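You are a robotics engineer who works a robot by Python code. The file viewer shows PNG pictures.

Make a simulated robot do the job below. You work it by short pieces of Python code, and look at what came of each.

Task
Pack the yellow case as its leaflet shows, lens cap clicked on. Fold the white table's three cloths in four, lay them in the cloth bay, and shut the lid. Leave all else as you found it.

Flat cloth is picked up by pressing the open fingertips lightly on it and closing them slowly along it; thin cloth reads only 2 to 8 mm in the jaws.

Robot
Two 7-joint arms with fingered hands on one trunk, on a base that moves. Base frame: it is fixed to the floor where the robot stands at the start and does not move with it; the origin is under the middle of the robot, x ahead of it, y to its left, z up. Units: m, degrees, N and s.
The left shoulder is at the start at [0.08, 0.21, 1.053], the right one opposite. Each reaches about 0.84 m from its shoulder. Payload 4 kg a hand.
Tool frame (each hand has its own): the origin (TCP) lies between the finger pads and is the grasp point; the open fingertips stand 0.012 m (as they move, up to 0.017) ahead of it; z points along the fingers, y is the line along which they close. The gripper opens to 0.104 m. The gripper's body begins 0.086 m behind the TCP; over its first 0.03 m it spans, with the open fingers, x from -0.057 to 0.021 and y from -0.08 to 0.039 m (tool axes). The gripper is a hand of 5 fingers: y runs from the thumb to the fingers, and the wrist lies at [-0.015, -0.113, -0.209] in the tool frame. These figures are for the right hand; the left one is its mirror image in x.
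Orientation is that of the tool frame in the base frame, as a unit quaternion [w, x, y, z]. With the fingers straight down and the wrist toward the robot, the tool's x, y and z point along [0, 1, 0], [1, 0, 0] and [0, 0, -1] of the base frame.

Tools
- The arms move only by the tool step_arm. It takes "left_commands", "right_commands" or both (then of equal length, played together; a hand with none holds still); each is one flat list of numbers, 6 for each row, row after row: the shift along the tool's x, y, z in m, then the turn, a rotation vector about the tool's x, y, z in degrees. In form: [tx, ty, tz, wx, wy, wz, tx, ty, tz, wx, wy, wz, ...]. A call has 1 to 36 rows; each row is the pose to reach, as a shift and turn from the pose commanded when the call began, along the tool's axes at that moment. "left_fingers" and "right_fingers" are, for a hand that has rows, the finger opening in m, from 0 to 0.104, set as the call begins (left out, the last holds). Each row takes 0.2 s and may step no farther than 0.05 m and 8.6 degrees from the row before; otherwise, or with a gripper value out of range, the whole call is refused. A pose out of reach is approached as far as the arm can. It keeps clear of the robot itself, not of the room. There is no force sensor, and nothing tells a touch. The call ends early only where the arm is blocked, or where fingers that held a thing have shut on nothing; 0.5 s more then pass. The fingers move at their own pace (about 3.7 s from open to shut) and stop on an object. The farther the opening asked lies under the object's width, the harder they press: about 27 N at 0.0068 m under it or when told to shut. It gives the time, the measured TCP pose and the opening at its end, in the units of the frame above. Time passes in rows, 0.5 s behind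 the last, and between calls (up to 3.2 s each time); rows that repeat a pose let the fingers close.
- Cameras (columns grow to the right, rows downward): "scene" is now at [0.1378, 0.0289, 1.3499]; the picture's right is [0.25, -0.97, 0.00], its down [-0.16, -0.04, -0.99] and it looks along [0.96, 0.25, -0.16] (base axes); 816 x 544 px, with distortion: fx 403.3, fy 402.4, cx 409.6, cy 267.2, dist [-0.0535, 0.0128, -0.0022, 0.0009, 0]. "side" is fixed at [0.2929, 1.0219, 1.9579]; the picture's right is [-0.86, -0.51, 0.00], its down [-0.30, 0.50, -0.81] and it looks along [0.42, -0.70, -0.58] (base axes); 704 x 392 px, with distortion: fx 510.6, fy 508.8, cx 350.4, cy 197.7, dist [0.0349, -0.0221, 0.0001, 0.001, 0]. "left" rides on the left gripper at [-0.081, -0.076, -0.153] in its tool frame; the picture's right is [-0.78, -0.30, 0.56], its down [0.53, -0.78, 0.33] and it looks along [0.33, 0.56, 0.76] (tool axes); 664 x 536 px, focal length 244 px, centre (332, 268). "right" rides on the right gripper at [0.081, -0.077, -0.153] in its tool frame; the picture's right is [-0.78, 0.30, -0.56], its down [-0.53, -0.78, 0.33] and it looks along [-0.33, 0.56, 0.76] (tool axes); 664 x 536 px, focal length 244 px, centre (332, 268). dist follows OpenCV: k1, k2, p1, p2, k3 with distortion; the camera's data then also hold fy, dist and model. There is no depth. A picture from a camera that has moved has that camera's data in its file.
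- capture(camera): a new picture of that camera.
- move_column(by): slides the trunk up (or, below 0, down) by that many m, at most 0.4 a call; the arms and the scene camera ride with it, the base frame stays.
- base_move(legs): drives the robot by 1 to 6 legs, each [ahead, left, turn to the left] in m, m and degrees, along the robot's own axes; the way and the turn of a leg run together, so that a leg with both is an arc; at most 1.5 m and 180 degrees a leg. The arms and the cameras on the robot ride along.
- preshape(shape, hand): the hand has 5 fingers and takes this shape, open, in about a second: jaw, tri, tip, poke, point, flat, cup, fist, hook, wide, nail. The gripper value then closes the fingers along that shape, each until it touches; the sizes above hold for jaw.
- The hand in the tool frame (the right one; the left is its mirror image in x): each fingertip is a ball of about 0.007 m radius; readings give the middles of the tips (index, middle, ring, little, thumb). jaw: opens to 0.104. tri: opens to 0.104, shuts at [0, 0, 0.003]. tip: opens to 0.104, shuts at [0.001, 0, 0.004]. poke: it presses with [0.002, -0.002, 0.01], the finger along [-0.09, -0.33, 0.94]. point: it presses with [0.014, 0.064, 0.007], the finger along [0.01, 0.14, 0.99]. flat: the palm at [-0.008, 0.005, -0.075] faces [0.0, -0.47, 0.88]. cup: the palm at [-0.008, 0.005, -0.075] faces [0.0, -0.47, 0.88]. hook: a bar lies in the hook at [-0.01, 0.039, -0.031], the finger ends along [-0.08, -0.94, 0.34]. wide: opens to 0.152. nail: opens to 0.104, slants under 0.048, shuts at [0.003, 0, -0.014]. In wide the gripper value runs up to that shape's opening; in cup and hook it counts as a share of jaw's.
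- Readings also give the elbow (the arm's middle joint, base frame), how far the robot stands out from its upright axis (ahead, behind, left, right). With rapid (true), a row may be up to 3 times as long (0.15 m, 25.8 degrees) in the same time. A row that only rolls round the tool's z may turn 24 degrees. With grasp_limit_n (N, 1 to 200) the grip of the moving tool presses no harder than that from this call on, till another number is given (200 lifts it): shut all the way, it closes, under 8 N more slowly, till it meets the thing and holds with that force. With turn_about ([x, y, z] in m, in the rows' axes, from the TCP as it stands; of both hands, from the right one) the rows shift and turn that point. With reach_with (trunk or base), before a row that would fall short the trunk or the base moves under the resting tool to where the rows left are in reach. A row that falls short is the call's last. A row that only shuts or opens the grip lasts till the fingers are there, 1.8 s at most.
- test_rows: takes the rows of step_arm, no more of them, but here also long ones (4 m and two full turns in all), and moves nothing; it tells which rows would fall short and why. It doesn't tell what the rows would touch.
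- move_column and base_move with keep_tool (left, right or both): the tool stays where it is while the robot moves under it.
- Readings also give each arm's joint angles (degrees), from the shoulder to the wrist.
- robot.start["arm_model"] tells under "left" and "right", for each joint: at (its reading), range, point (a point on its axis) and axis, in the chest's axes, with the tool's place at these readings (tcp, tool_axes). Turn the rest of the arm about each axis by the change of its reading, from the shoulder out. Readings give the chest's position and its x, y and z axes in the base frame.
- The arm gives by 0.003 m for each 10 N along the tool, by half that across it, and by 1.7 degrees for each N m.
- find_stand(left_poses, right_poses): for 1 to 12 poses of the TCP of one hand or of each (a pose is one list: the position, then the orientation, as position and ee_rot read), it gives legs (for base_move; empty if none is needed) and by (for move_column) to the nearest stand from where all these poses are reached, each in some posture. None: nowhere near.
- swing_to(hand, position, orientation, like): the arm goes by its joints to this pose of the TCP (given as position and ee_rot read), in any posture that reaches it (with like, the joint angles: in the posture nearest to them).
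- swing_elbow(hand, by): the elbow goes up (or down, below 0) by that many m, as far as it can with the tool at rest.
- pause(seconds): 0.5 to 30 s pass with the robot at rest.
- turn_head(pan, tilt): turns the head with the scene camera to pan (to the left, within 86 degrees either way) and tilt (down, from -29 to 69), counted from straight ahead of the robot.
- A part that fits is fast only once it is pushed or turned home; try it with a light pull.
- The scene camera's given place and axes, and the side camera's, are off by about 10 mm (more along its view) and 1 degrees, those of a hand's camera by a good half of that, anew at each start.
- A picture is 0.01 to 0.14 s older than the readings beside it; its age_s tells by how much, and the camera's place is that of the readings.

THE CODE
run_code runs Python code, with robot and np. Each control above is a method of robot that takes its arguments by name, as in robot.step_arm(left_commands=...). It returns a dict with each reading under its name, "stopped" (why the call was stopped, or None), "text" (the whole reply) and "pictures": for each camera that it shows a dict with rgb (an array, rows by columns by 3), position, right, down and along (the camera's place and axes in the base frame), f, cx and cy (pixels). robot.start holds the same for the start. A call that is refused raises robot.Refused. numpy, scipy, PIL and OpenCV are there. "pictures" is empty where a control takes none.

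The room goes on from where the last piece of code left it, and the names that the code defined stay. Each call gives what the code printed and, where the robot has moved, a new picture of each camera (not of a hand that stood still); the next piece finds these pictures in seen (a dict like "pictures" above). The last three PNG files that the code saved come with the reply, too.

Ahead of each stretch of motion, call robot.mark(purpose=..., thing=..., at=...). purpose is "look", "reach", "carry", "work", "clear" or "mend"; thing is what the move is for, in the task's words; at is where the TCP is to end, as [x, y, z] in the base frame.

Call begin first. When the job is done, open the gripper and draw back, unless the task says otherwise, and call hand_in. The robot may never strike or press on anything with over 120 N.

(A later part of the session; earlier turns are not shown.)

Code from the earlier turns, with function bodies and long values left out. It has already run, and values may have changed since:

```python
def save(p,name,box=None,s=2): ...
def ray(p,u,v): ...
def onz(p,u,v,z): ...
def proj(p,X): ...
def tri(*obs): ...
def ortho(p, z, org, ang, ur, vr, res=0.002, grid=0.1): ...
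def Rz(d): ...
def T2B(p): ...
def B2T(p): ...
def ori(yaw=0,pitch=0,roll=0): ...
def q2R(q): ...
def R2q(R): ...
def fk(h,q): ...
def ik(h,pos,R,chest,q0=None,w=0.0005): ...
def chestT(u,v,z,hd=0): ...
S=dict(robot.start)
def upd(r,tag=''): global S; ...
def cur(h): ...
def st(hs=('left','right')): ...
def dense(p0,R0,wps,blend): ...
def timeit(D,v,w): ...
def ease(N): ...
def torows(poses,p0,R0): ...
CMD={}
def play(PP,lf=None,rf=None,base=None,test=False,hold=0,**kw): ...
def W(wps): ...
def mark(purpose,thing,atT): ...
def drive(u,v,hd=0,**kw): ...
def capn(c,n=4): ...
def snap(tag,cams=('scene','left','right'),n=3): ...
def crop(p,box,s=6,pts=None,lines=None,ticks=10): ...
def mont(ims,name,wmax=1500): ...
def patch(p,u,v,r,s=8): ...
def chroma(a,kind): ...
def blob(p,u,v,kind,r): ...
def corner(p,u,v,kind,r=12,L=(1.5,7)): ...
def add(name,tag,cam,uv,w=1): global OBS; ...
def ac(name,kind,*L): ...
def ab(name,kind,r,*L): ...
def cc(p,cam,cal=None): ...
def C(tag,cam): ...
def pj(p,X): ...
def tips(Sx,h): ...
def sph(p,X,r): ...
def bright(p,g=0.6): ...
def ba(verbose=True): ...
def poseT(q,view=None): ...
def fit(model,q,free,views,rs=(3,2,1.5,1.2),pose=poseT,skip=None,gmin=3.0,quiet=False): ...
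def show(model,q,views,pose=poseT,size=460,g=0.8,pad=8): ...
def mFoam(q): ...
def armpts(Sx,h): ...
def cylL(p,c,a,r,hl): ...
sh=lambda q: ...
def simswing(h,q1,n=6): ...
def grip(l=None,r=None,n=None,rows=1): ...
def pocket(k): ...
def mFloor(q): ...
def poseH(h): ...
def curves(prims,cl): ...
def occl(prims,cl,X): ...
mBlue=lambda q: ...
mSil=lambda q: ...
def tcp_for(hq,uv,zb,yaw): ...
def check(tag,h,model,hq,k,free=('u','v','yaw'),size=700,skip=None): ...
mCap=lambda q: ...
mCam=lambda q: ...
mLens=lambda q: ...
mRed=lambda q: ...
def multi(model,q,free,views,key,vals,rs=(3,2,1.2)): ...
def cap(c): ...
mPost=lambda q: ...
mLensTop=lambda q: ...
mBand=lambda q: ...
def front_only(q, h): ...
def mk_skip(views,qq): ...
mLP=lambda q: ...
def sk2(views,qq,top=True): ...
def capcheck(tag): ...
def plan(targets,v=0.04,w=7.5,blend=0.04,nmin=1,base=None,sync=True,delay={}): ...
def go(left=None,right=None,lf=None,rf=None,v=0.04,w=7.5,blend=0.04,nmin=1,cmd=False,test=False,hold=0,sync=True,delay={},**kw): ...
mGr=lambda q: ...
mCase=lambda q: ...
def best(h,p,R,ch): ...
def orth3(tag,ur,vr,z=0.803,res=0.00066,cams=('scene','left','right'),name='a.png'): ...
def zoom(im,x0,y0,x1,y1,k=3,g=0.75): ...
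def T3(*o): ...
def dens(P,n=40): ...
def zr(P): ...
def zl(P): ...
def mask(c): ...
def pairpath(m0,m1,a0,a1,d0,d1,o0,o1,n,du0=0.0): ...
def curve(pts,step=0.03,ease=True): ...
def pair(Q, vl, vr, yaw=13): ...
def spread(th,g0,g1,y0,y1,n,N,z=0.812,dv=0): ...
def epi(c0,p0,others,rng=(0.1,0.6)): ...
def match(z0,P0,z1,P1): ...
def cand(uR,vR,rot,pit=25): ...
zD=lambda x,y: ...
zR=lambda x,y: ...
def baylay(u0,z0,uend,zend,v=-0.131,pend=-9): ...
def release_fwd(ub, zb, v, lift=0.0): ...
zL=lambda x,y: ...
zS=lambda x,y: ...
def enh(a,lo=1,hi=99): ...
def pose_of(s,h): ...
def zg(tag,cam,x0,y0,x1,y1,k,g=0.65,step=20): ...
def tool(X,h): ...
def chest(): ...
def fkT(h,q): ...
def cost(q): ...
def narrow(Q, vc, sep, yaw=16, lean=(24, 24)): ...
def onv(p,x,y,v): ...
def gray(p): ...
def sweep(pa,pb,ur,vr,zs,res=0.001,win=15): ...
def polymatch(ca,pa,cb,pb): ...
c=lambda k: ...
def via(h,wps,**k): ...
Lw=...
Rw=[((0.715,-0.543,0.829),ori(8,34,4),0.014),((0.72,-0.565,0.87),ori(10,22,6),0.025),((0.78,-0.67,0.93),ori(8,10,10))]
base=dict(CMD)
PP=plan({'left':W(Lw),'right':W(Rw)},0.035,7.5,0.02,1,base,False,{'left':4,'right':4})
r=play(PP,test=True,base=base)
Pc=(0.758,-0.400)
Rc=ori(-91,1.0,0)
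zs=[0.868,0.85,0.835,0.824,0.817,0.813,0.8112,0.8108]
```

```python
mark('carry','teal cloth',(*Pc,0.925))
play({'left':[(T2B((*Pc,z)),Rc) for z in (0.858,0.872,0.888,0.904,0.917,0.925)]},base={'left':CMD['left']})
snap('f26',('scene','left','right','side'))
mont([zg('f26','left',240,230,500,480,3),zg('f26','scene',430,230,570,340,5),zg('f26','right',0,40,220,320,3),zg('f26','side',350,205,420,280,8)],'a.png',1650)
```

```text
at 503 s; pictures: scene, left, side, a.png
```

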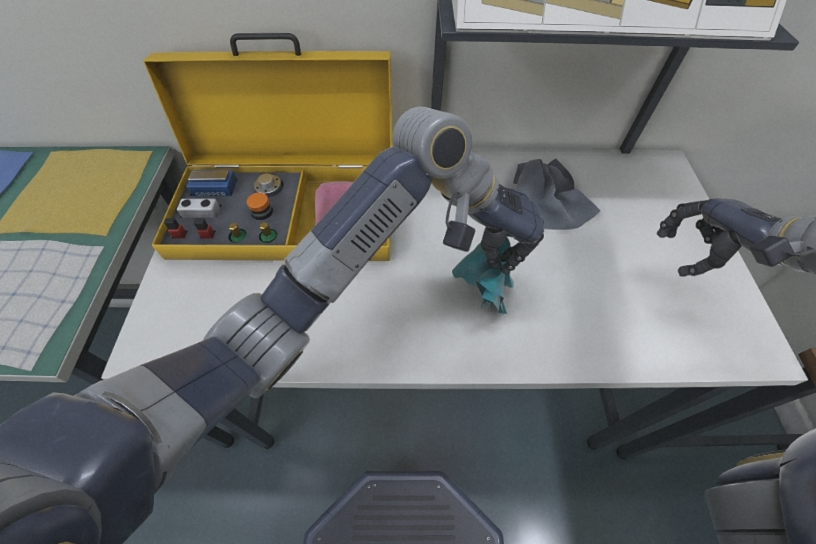

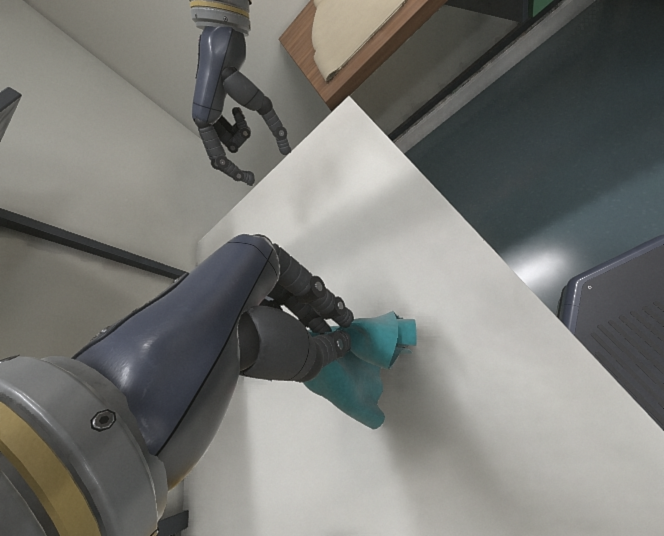

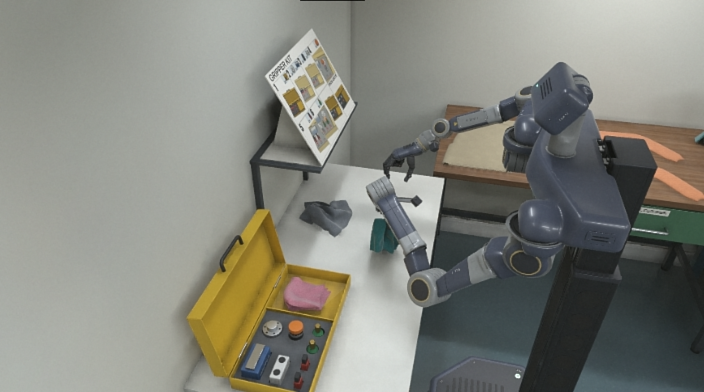

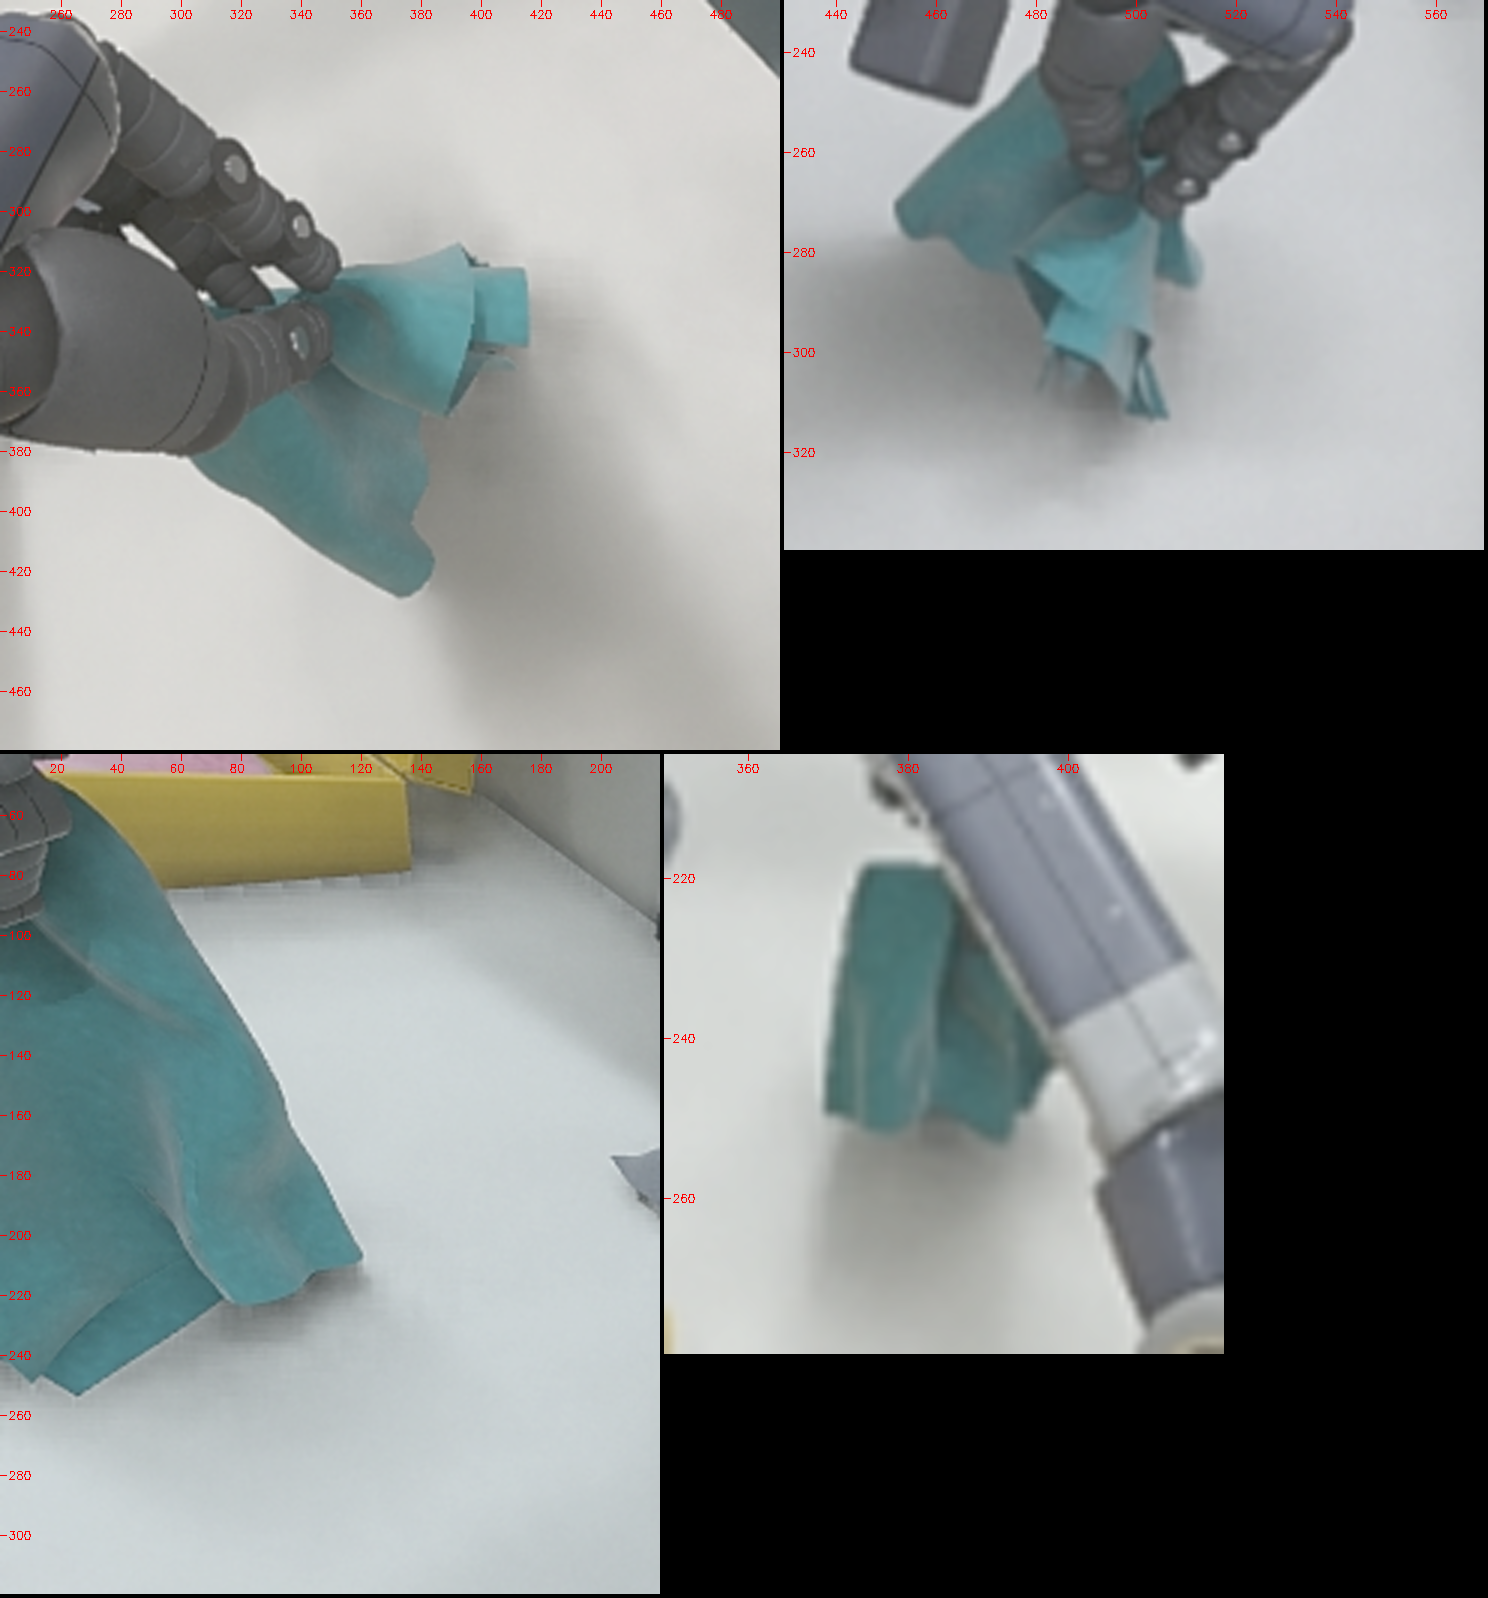

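```python
VB=-0.14
P1=plan({'left':W([((0.76,-0.27,0.93),ori(-45,0,0)),((0.78,VB,0.925),ori(0,0,0))])},0.03,7.5,0.04,1,{'left':CMD['left']})['left']
Q=curve([(0.78,0.925,0),(0.835,0.905,0),(0.878,0.882,-2),(0.915,0.865,-4),(0.955,0.853,-6),(0.99,0.848,-9)],0.016)
P2=[(T2B((q[0],VB,q[1])),ori(0,q[2])) for q in Q]
r=play({'left':P1+P2},test=True,base={'left':CMD['left']})
if 'every row is in reach' in r['text']:
    mark('carry','teal cloth',(0.99,VB,0.848))
    play({'left':P1+P2},base={'left':CMD['left']})
    st(['left'])
    snap('f27',('scene','left','side'))
    mont([zg('f27','left',220,220,664,536,2),zg('f27','scene',285,150,405,270,6),zg('f27','side',270,255,360,330,8)],'a.png',1650)
```

```text
30 rows; every row is in reach
left fingertips at the last pose, as now bent (base frame): [[0.992, 0.142, 0.844], [0.986, 0.163, 0.844], [0.987, 0.176, 0.914], [0.982, 0.187, 0.919], [0.976, 0.147, 0.846]]
t 509.4 base T [ 0.3105 -0.2536] 0.1 chest z 1.2023 head [-0.1, 56.0]
left [ 0.9902 -0.1401  0.8478] y [ 0.988  0.    -0.154] z [-0.154 -0.    -0.988] gap 0.0 tri q [-1.4, 55.0, -20.3, 44.6, 9.1, -70.3, 16.2] elb [ 0.625 -0.04   1.015]
at 509 s; pictures: scene, left, side, a.png
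```

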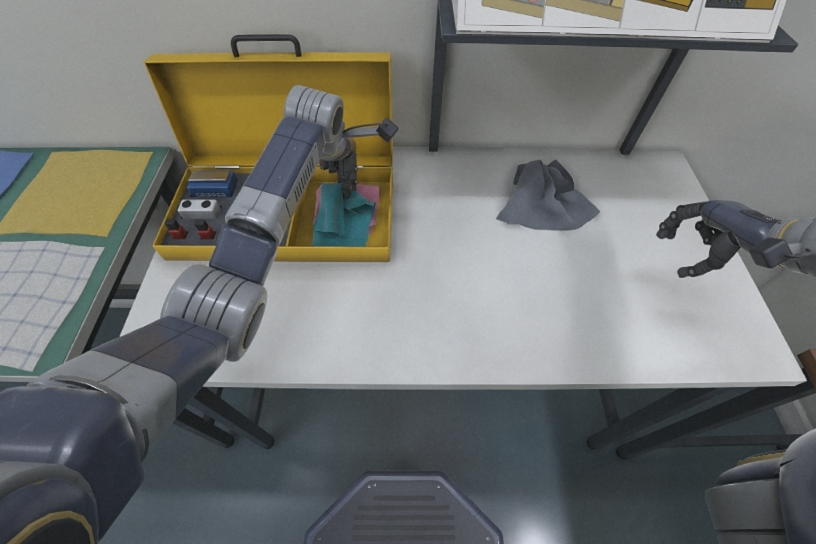

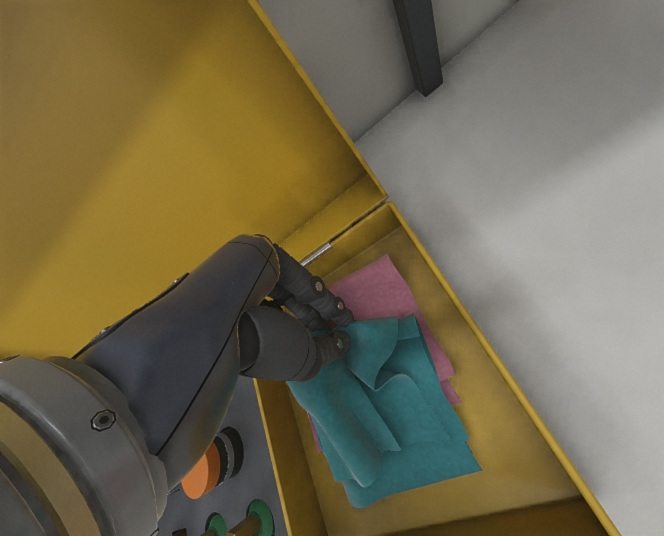

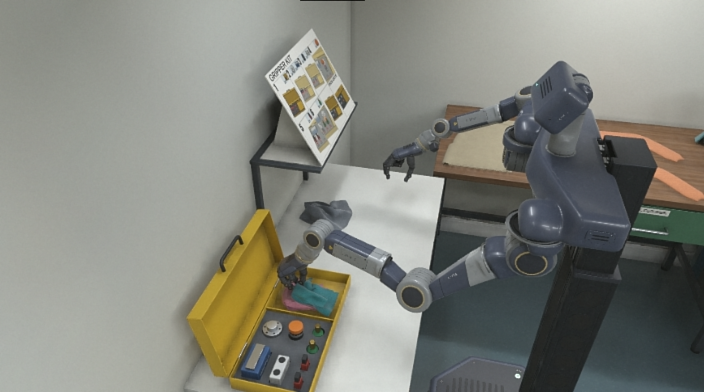

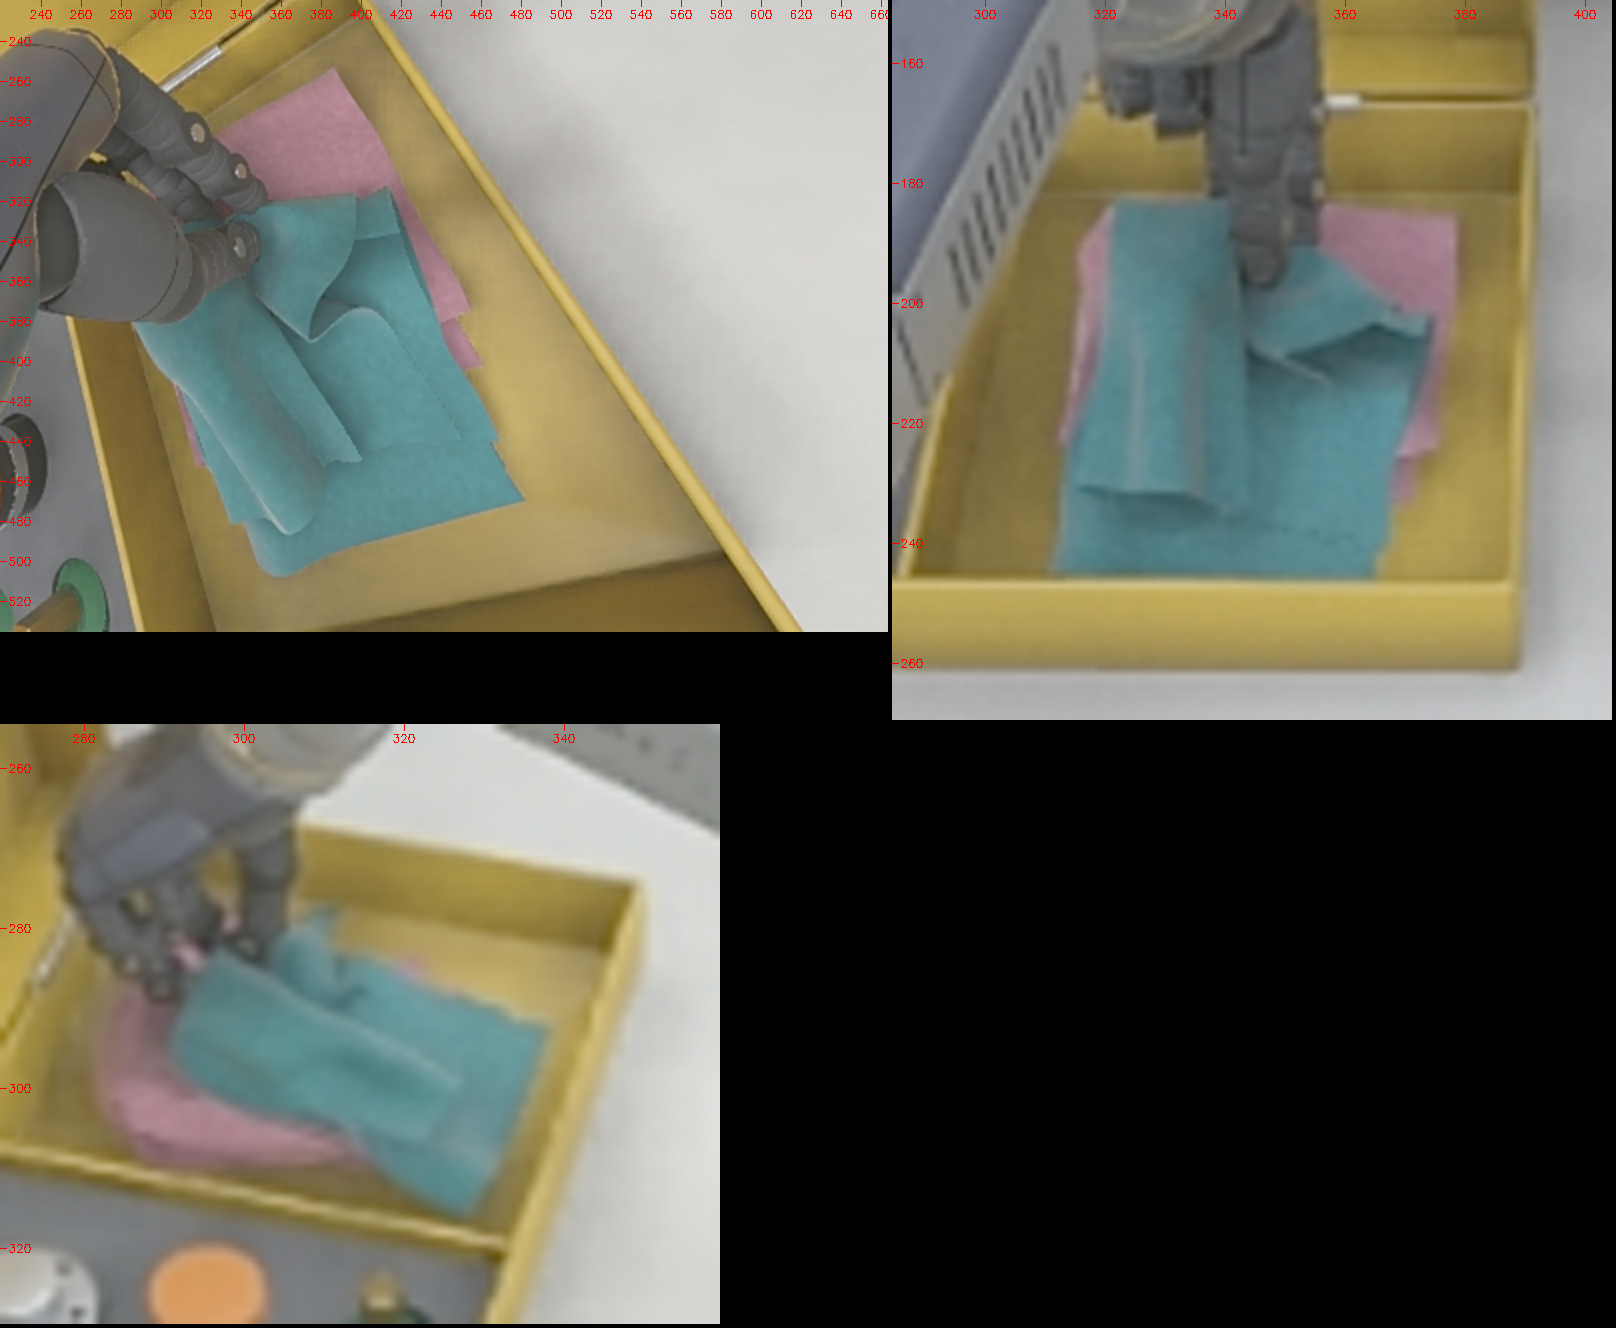

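```python
P3=release_fwd(0.99,0.848,VB)
base={'left':CMD['left']}
P4=plan({'left':W([((1.0,VB-0.005,0.925),ori(0,28)),((0.955,-0.16,0.945),ori(0,18))])},0.025,6,0.03,1,{'left':P3[-1]})['left']
print([B2T(p[0]).round(3) for p in P3])
r=play({'left':P3+P4},test=True,base=base)
if 'every row is in reach' in r['text']:
    mark('clear','teal cloth',(0.955,-0.16,0.945))
    play({'left':P3+P4},lf=0.03,base=base)
    st(['left'])
    snap('f28',('scene','left','side'),n=5)
    mont([zg('f28','left',220,220,664,536,2),zg('f28','scene',285,150,405,270,6),zg('f28','side',270,255,360,330,8)],'a.png',1650)
```

```text
[array([ 0.991, -0.14 ,  0.848]), array([ 0.994, -0.14 ,  0.849]), array([ 0.997, -0.14 ,  0.849]), array([ 1.   , -0.14 ,  0.851]), array([ 1.005, -0.14 ,  0.855]), array([ 1.011, -0.14 ,  0.859]), array([ 1.015, -0.14 ,  0.864]), array([ 1.019, -0.14 ,  0.868]), array([ 1.023, -0.14 ,  0.876]), array([ 1.029, -0.14 ,  0.882]), array([ 1.035, -0.14 ,  0.889])]
17 rows; every row is in reach
left fingertips at the last pose, as now bent (base frame): [[0.966, 0.113, 0.942], [0.959, 0.134, 0.942], [0.93, 0.138, 1.007], [0.923, 0.149, 1.011], [0.951, 0.119, 0.938]]
t 513.1 base T [ 0.3105 -0.2536] 0.1 chest z 1.2031 head [-0.1, 56.0]
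left [ 0.9542 -0.1604  0.9457] y [0.95  0.    0.312] z [ 0.312  0.001 -0.95 ] gap 0.0309 tri q [1.5, 36.1, -24.0, 85.7, -6.8, -67.5, 24.3] elb [ 0.551 -0.03   0.95 ]
at 513 s; pictures: scene, left, side, a.png
```

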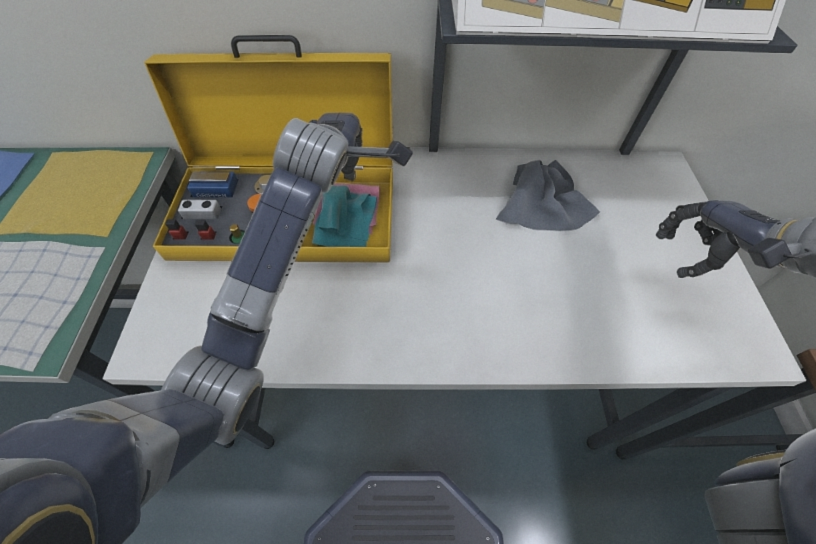

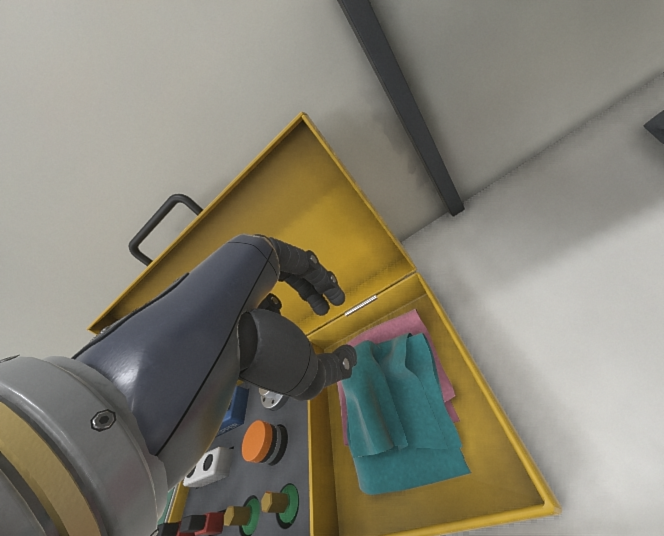

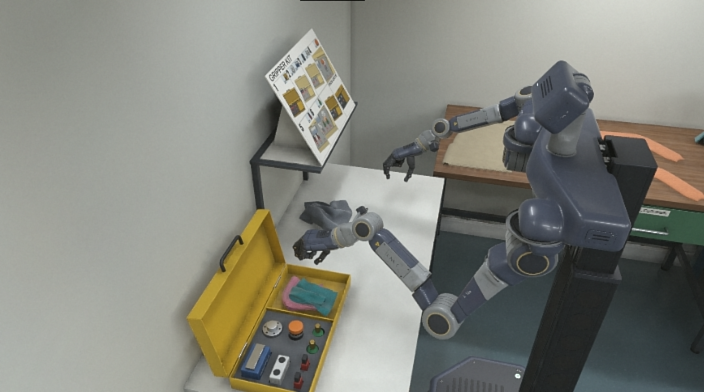

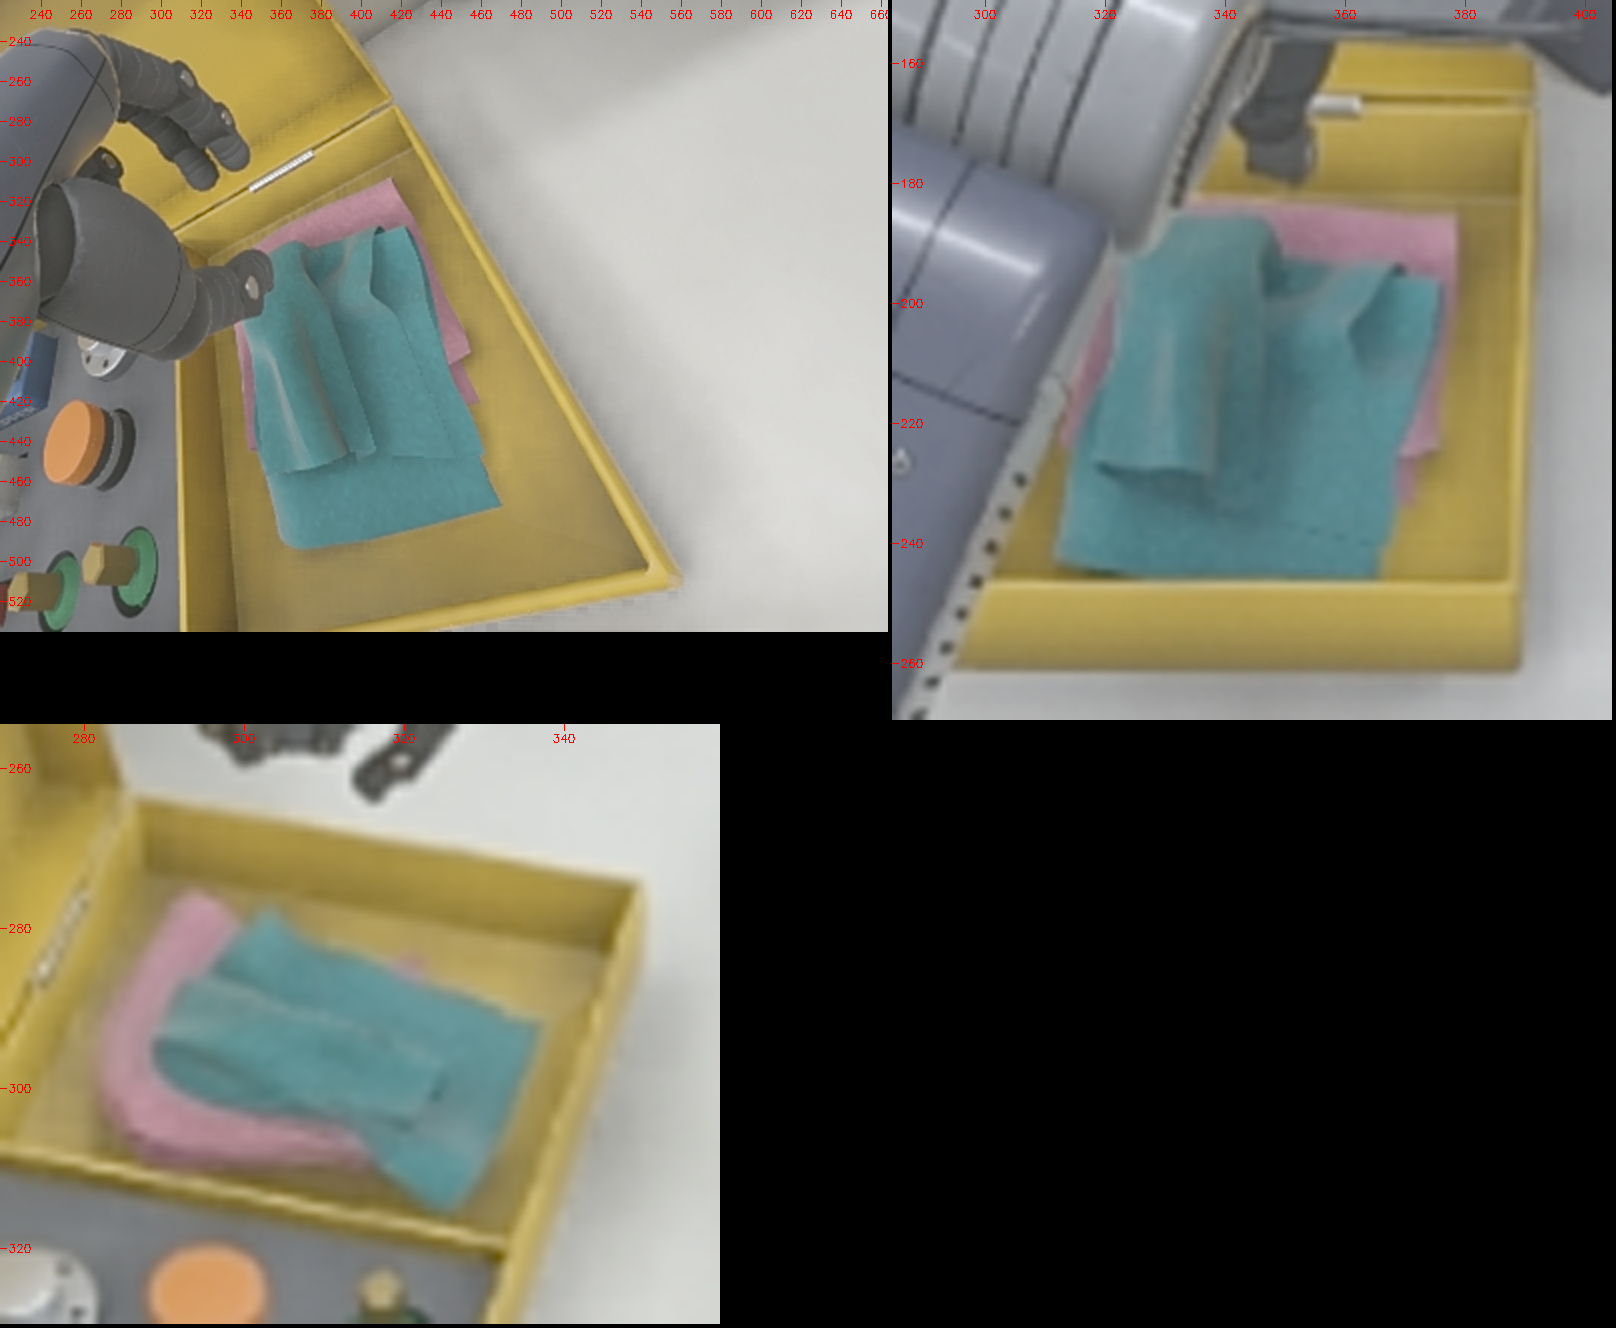

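```python
c=lambda k:C('f28',k)
print('tube end top',T3((c('left'),392,447),(c('scene'),337,228)))
print('tube end left',T3((c('left'),356,455),(c('scene'),318.5,227)))
print('far right',T3((c('left'),423,333),(c('scene'),376,196.5)))
print('far fold',T3((c('left'),370,341),(c('scene'),343,186)))
print('low corner',T3((c('left'),470,472),(c('side'),337.5,292)))
print('3rd corner',T3((c('left'),461,445),(c('scene'),368,239.5)))
print('top corner',B2T(onz(c('left'),446,448,0.822)))
snap('g0',('scene','right','side'),n=6)
mont([zg('g0','scene',490,150,610,240,8,0.6,10),zg('g0','right',195,145,345,260,6,0.6,10),zg('g0','side',295,192,360,245,12,0.6,10)],'a.png',1900)
```

```text
tube end top (array([ 0.9008, -0.1267,  0.8295]), [0.0018, 0.0018])
tube end left (array([ 0.9024, -0.0905,  0.8314]), [0.0003, 0.0003])
far right (array([ 0.9903, -0.1944,  0.8229]), [0.0003, 0.0003])
far fold (array([ 1.0147, -0.1274,  0.824 ]), [0.0036, 0.0036])
low corner (array([ 0.875 , -0.1783,  0.8038]), [0.0001, 0.0001])
3rd corner (array([ 0.8915, -0.1821,  0.8088]), [0.0006, 0.0006])
top corner [ 0.8899 -0.1722  0.822 ]
at 513 s; pictures: a.png
```

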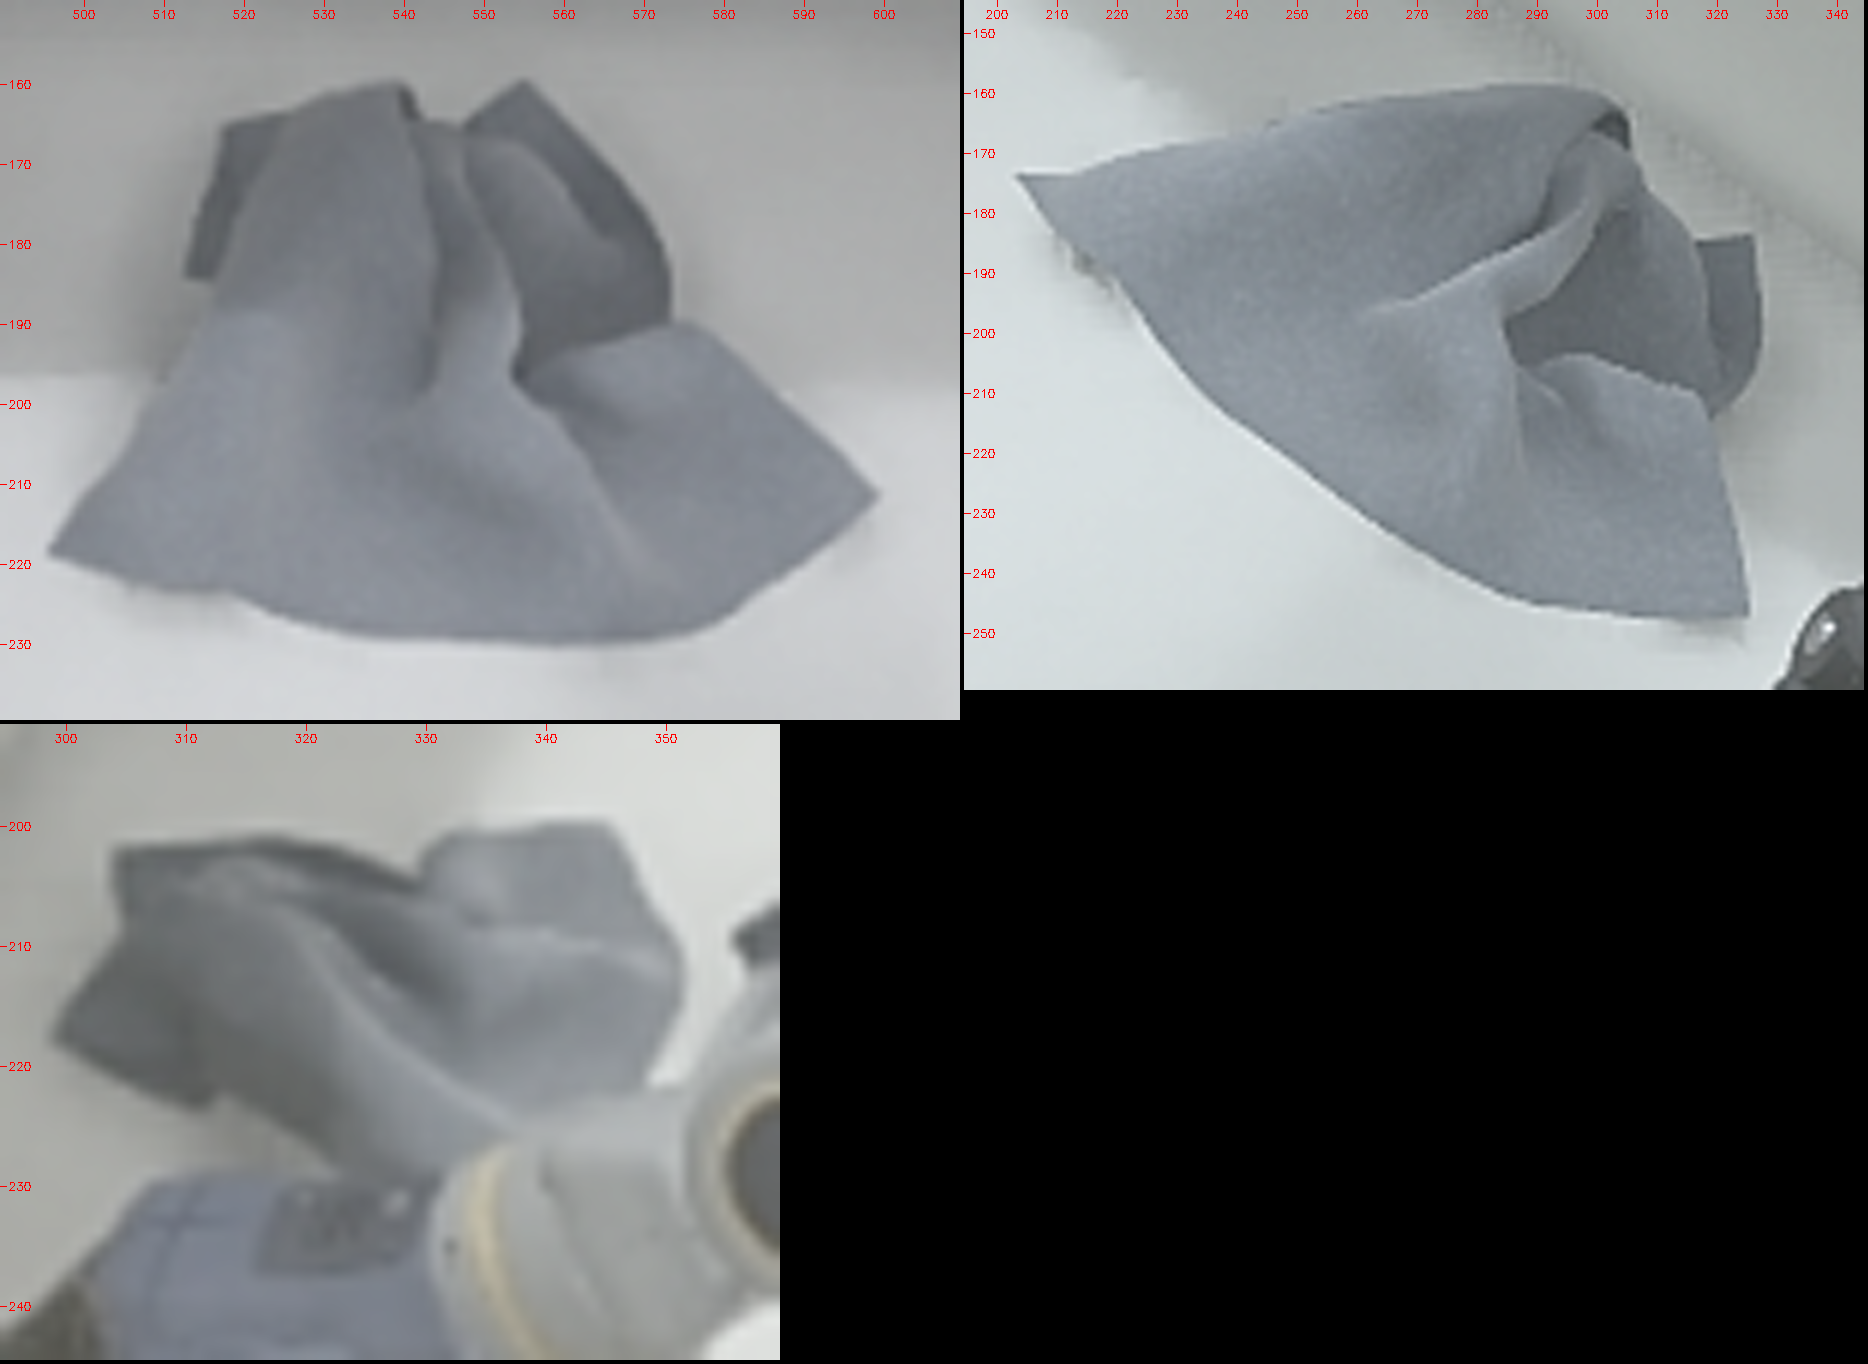

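```python
mont([zg('f21','left',395,125,535,235,7,0.6,10),zg('f21','right',285,215,375,275,9,0.6,10),zg('f20','left',415,175,515,255,7,0.6,10),zg('f17','right',0,85,190,245,4,0.6,20)],'a.png',1900)
print('L corner',T3((C('g0','scene'),495.7,218.5),(C('g0','right'),203,173.5),(C('f17','right'),6,97)))
print('R corner',T3((C('g0','scene'),599.5,211),(C('g0','right'),325.3,247),(C('f17','right'),156,238)))
polymatch(C('g0','right'),[(208,179),(212,185),(219,190),(224,197),(235,211),(250,222),(270,236),(288,244),(305,246.5)],C('g0','scene'),[(495.7,218.5),(505,222),(513,223.5),(518,223.3),(524,226.5),(537,229),(565,229.7),(577,228),(586,222),(599.5,211)])
```

```text
L corner (array([ 0.9525, -0.4345,  0.8028]), [0.0014, 0.0001, 0.0015])
R corner (array([ 0.9719, -0.6516,  0.8077]), [0.0013, 0.0006, 0.0013])
(208, 179) [(array([ 0.956, -0.441,  0.796]), array([497., 219.])), (array([ 0.934, -0.455,  0.814]), array([507., 222.])), (array([ 0.931, -0.457,  0.818]), array([509., 223.]))]
(212, 185) [(array([ 0.95 , -0.453,  0.796]), array([504., 221.])), (array([ 0.942, -0.458,  0.803]), array([507., 222.])), (array([ 0.938, -0.46 ,  0.807]), array([509., 223.]))]
(219, 190) [(array([ 0.972, -0.453,  0.774]), array([500., 220.])), (array([ 0.97 , -0.454,  0.776]), array([501., 220.])), (array([ 0.954, -0.462,  0.79 ]), array([507., 222.]))]
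(224, 197) [(array([ 0.97 , -0.465,  0.77 ]), array([505., 222.])), (array([ 0.966, -0.467,  0.774]), array([507., 222.])), (array([ 0.962, -0.47 ,  0.778]), array([509., 223.]))]
(235, 211) [(array([ 0.946, -0.501,  0.783]), array([526., 227.])), (array([ 0.939, -0.504,  0.79 ]), array([529., 227.])), (array([ 0.933, -0.507,  0.796]), array([531., 228.]))]
(250, 222) [(array([ 1.035, -0.496,  0.69 ]), array([508., 223.])), (array([ 1.026, -0.499,  0.699]), array([511., 223.])), (array([ 1.02 , -0.502,  0.705]), array([513., 223.]))]
(270, 236) [(array([ 1.144, -0.519,  0.572]), array([502., 221.])), (array([ 1.122, -0.524,  0.593]), array([506., 222.])), (array([ 1.11 , -0.527,  0.606]), array([509., 223.]))]
(288, 244) [(array([ 0.931, -0.601,  0.804]), array([579., 227.]))]
(305, 246.5) [(array([ 0.948, -0.624,  0.804]), array([588., 220.]))]
at 513 s; pictures: a.png
```

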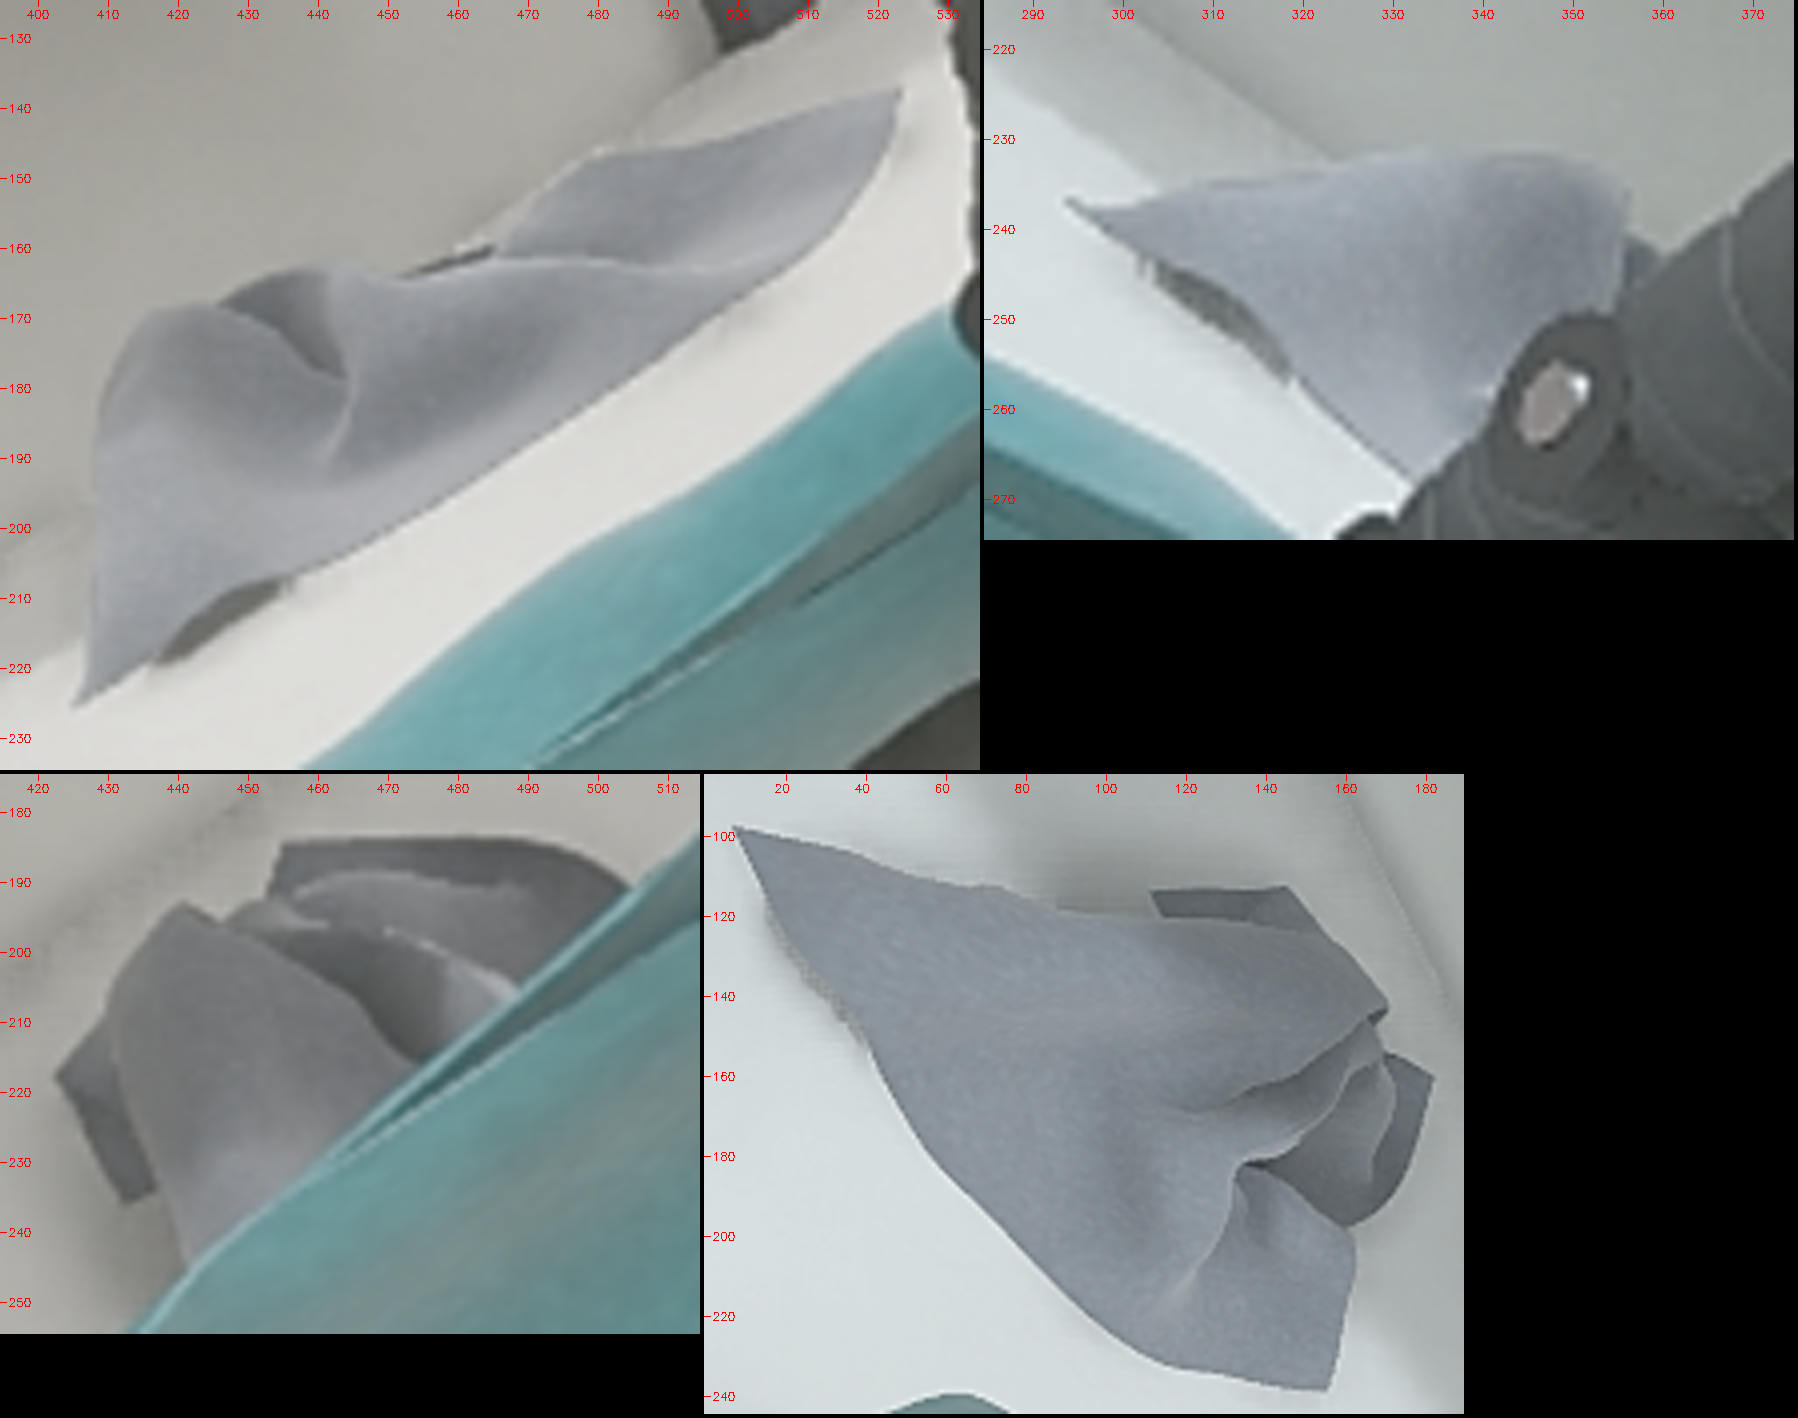

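```python
Pg=(0.974,-0.600); Rg=ori(30,1.2,0)
Rw=[((0.90,-0.63,0.90),ori(22,6,3)),((*Pg,0.86),Rg)]
Lw=[((0.86,-0.18,0.985),ori(-4,12,-25)),((0.76,-0.22,1.0),ori(-6,4,-62))]
via('right',Rw+[((*Pg,0.811),Rg),((0.90,-0.585,0.90),ori(22,8,0)),((0.82,-0.54,1.05),ori(10,12,-15)),((0.80,-0.52,1.15),ori(2,10,-35))])
r=go(left=Lw,right=Rw,test=True)
if 'every row is in reach' in r['text']:
    mark('reach','grey cloth',(*Pg,0.86))
    go(left=Lw,right=Rw,lf=0.04,rf=0.05,v=0.03)
    st()
    snap('g1',('scene','left','right'))
    orth3('g1',(0.88,1.16),(-0.70,-0.40),z=0.808)
```

```text
right right hand would fall short: row 15, 16, 17, 18 (row 15: joint 5, 7 at its end (1 is at the shoulder); short by 0.03 m and 6.0 degrees; another posture of the arm reaches the last pose; with reach_with the robot looks for a place 
11 rows; every row is in reach
left fingertips at the last pose, as now bent (base frame): [[0.814, 0.005, 1.007], [0.814, 0.013, 0.992], [0.773, 0.066, 1.003], [0.77, 0.078, 0.996], [0.77, 0.001, 0.997]]
right fingertips at the last pose, as now bent (base frame): [[1.121, -0.266, 0.857], [1.133, -0.277, 0.857], [1.118, -0.318, 0.916], [1.125, -0.327, 0.922], [1.082, -0.319, 0.857]]
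t 516.5 base T [ 0.3105 -0.2536] 0.1 chest z 1.2039 head [-0.1, 56.0]
left [ 0.7609 -0.2195  1.0003] y [ 0.993 -0.099  0.07 ] z [-0.055 -0.881 -0.469] gap 0.0393 tri q [11.3, 8.7, -6.5, 112.9, 57.4, -75.8, 20.2] elb [ 0.414 -0.036  0.904]
right [ 0.9738 -0.6006  0.8605] y [0.866 0.499 0.023] z [ 0.018  0.014 -1.   ] gap 0.0495 tri q [44.4, 81.9, -108.9, 42.4, -51.8, 41.3, 131.1] elb [ 0.593 -0.683  1.168]
at 516 s; pictures: scene, right, left, side, a.png
```

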